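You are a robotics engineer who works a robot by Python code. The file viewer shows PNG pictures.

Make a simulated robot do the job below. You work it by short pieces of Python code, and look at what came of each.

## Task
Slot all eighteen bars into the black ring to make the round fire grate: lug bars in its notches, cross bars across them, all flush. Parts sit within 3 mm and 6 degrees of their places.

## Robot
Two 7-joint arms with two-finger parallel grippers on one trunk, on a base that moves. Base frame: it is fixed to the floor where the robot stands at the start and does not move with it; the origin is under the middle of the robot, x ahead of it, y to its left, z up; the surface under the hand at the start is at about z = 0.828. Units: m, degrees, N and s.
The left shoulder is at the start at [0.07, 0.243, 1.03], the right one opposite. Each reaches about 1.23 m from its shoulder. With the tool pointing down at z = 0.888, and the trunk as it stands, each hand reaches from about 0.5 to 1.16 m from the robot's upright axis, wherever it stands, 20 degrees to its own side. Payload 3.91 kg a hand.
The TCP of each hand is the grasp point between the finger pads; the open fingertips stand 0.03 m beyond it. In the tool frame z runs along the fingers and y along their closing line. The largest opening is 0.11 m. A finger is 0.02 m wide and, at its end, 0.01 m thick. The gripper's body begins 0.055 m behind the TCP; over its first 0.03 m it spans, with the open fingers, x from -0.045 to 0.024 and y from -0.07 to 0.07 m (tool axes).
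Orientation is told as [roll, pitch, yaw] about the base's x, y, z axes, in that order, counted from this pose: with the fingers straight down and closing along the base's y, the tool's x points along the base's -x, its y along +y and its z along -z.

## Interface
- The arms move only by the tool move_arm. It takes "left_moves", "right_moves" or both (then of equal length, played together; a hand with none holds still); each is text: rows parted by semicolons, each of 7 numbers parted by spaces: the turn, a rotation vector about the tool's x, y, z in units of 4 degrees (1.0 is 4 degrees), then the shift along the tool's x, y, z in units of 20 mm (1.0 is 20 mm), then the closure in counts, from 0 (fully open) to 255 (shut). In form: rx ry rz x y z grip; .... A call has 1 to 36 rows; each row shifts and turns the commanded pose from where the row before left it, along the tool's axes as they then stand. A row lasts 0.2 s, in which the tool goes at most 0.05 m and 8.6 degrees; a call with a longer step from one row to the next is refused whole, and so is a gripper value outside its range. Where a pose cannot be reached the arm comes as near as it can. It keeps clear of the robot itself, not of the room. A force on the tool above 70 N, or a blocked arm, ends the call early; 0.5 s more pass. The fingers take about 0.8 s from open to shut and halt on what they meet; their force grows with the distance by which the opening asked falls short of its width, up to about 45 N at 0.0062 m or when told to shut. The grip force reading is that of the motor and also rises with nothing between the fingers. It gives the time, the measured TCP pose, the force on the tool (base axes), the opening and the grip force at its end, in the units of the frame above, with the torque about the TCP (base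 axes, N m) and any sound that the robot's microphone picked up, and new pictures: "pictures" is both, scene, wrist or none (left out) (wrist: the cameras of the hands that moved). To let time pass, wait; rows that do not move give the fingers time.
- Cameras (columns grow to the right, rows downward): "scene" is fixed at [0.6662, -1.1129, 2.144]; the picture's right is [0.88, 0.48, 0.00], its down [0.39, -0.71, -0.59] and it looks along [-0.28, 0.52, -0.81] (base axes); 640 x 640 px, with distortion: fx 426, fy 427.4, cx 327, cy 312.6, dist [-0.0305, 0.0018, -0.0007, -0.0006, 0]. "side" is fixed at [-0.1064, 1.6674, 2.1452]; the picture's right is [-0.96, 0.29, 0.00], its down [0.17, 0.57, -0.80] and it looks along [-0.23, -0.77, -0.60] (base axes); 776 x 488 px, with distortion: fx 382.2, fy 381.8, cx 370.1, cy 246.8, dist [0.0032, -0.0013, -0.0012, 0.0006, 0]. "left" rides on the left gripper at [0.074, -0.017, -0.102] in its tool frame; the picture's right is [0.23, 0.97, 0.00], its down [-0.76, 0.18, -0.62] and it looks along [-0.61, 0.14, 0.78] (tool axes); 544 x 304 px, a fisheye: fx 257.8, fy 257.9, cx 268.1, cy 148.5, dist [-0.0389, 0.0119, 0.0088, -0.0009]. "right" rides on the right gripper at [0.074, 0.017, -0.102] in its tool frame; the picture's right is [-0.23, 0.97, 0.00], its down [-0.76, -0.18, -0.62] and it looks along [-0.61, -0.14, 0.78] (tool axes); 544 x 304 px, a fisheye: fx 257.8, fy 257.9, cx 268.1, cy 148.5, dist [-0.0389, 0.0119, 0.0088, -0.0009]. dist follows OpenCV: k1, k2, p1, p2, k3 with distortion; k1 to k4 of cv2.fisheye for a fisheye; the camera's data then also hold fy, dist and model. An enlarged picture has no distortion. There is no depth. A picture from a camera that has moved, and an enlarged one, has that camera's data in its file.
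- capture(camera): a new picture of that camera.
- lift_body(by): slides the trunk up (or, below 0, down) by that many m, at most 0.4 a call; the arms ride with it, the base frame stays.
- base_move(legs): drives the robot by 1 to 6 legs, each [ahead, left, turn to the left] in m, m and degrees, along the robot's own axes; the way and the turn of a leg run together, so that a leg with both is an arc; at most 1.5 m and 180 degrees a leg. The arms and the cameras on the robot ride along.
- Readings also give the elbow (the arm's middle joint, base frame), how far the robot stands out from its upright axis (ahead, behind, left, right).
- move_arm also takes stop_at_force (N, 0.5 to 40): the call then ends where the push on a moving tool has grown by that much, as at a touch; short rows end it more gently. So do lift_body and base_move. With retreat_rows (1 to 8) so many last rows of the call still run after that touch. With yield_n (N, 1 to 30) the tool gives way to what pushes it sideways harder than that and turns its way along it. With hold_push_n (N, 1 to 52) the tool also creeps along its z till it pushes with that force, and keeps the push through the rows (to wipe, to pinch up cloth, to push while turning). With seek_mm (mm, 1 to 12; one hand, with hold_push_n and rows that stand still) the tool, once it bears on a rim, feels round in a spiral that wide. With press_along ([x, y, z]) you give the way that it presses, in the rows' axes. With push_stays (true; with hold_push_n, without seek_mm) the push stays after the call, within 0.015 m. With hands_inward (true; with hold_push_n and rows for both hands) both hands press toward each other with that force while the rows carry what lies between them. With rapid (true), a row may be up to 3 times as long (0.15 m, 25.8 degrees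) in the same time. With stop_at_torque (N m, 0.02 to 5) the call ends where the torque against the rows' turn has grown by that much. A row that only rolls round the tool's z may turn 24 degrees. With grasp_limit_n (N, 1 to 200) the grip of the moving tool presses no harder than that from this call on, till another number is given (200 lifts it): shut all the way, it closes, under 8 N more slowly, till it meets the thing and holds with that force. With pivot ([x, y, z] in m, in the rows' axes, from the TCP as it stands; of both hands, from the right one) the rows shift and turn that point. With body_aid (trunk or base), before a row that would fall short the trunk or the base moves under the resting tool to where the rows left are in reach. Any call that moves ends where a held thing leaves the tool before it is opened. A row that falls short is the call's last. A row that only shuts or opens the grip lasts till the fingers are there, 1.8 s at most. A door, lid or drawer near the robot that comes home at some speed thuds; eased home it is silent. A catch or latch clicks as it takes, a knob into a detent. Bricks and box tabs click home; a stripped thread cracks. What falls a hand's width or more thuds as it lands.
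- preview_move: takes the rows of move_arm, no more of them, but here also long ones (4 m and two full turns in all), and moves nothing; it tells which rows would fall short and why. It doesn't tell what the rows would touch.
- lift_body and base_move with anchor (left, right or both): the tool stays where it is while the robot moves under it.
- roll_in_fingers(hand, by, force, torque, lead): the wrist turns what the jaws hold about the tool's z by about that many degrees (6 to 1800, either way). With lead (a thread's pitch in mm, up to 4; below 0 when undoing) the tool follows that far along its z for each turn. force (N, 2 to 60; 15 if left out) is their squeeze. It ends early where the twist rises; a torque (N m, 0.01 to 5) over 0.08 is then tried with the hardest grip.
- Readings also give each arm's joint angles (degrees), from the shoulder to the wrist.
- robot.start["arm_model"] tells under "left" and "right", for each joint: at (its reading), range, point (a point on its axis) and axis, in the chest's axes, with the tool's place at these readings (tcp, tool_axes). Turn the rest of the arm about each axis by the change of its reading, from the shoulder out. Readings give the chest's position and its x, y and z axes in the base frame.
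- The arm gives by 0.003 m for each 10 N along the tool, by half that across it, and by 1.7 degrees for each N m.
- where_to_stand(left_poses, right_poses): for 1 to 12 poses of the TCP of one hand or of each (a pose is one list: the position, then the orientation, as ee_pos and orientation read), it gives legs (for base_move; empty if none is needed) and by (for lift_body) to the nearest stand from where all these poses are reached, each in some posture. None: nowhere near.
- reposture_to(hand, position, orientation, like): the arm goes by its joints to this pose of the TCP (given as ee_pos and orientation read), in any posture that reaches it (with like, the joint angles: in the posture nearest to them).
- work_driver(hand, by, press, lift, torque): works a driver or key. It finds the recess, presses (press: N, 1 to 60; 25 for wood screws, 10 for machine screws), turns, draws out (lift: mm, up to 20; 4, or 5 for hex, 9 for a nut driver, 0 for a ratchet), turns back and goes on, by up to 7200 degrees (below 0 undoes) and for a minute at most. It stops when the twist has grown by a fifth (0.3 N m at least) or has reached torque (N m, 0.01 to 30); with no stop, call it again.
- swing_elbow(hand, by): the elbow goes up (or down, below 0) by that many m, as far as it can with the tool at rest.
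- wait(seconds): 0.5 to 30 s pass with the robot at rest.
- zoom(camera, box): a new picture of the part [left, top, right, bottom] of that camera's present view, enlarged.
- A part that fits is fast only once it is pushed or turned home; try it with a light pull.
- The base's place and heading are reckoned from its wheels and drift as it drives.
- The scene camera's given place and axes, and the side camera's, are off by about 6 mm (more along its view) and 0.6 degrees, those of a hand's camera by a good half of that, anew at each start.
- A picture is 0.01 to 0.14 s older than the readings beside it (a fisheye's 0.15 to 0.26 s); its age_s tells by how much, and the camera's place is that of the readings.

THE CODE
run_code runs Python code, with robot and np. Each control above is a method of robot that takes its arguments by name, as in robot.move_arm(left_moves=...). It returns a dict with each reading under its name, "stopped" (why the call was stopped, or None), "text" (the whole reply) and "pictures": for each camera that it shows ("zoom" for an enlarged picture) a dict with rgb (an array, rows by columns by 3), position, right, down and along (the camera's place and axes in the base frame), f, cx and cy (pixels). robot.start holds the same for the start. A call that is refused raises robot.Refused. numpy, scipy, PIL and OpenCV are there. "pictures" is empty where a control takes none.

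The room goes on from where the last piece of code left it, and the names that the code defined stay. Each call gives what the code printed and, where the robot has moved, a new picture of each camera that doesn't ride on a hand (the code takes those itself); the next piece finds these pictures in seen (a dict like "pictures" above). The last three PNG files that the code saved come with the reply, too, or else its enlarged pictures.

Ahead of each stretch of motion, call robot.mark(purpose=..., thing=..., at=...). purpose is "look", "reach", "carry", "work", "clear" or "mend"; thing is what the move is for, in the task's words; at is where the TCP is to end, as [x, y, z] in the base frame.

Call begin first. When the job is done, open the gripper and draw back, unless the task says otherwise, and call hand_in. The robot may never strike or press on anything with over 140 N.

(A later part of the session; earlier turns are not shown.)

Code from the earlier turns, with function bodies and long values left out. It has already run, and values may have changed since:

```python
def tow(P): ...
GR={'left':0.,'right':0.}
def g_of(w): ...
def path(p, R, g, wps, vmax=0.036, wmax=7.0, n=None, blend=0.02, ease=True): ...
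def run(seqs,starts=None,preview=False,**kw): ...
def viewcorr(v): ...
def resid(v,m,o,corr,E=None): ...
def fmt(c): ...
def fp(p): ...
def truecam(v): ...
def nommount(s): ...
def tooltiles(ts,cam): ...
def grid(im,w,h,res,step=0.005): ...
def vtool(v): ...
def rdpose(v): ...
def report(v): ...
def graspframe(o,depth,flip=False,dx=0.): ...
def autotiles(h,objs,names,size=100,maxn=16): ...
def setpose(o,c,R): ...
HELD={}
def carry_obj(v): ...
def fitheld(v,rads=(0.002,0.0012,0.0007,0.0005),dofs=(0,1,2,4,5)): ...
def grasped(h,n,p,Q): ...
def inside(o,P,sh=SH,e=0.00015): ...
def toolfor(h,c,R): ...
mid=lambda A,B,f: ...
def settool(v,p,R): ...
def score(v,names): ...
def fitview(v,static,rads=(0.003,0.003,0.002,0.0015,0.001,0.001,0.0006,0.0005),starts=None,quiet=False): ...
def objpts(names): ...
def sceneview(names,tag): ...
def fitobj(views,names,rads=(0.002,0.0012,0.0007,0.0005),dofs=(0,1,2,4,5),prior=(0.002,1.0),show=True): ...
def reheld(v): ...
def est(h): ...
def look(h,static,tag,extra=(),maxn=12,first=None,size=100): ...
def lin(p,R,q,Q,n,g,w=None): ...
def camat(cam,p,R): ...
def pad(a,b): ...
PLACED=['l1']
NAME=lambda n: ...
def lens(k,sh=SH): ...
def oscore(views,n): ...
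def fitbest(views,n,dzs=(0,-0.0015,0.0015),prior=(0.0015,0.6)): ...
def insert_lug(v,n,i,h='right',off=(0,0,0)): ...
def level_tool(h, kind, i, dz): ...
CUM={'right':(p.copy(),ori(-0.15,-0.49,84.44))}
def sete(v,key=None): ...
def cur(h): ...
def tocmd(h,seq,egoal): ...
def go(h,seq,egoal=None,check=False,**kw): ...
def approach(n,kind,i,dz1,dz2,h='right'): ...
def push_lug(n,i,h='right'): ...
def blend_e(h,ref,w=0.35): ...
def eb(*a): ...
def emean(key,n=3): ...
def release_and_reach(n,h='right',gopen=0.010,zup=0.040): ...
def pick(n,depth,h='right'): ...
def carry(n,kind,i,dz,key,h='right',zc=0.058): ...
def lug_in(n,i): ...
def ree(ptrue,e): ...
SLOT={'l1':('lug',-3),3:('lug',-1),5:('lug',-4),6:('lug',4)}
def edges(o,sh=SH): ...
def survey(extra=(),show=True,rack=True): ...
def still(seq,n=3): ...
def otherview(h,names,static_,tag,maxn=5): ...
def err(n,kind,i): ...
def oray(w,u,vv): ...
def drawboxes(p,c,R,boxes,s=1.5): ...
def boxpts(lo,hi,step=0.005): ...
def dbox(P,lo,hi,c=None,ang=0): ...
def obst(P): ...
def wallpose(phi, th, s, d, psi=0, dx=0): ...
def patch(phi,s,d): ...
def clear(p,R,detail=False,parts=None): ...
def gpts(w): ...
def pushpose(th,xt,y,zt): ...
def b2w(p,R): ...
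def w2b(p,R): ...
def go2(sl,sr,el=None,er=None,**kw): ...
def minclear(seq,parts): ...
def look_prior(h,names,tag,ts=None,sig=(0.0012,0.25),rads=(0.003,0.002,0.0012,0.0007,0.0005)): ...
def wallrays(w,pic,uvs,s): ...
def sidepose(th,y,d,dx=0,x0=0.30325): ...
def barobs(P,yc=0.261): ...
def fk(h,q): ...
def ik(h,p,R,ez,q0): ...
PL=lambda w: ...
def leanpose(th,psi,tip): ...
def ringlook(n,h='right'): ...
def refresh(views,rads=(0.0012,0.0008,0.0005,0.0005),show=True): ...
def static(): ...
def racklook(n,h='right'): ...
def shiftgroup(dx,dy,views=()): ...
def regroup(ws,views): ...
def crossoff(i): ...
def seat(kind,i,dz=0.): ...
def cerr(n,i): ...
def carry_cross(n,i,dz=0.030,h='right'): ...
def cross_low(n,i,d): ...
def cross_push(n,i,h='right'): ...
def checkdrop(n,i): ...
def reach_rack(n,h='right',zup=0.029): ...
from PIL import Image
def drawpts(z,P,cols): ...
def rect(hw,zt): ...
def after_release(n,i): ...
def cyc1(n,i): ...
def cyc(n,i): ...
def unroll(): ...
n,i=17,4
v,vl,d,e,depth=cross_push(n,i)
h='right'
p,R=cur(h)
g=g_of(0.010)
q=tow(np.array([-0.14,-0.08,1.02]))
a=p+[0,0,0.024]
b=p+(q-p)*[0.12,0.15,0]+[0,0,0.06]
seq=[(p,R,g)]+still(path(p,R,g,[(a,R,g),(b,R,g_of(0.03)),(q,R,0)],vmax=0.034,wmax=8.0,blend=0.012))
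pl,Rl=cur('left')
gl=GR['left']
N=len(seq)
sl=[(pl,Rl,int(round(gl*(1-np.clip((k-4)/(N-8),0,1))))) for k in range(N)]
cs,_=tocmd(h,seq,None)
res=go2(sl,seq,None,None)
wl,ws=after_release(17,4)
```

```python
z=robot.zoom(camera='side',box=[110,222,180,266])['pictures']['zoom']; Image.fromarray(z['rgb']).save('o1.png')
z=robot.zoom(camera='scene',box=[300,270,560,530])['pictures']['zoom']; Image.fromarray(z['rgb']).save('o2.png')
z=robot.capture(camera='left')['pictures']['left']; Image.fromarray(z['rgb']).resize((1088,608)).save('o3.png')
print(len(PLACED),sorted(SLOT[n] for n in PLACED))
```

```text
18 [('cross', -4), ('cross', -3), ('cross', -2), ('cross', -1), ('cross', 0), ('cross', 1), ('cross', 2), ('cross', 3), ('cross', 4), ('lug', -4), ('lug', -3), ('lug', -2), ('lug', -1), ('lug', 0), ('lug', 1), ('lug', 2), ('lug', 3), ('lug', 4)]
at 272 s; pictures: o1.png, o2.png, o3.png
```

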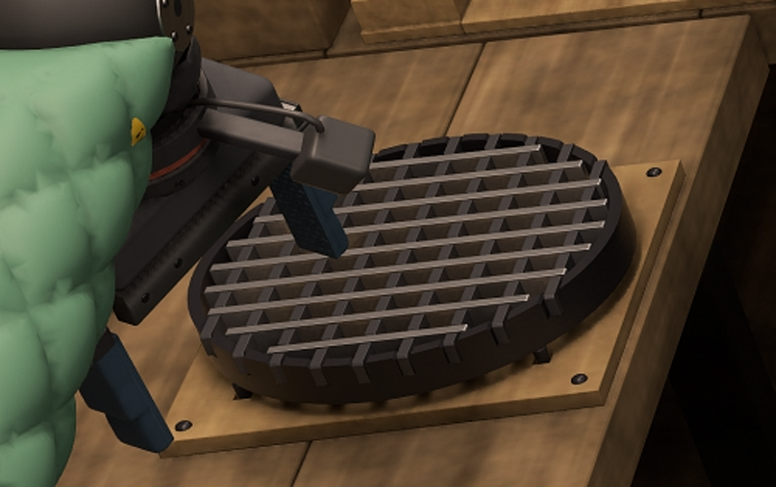

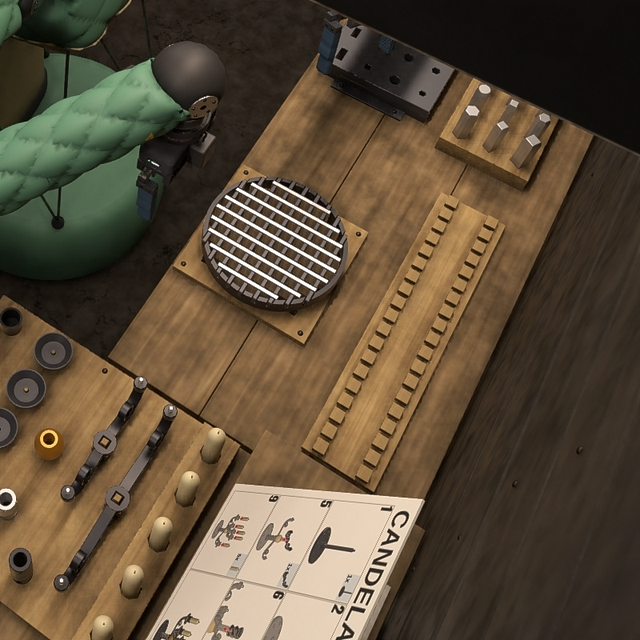

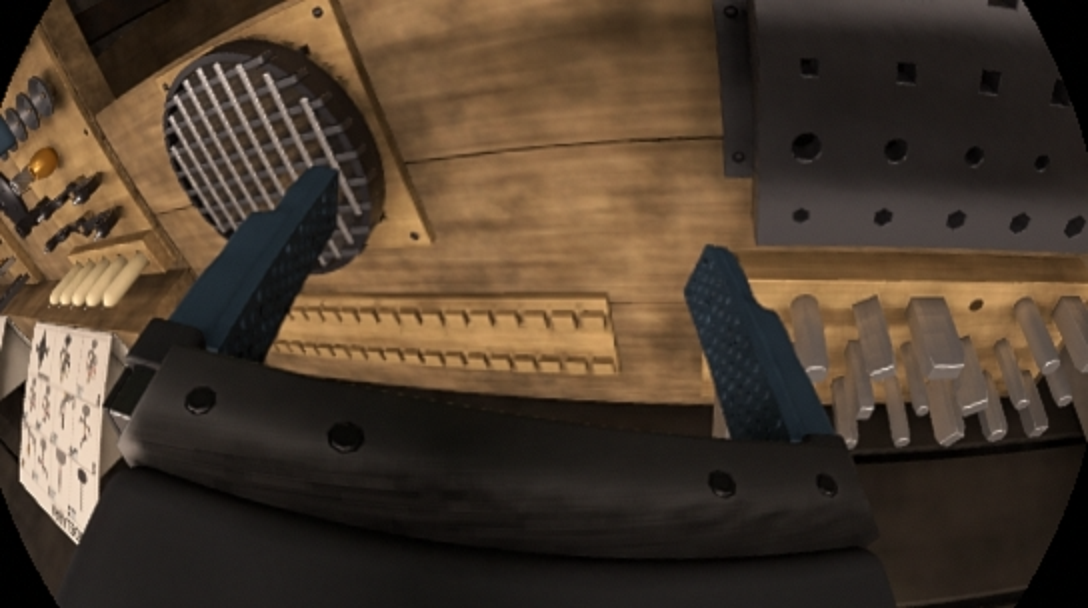

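Request:
hand_in()

```text
Handed in.
```

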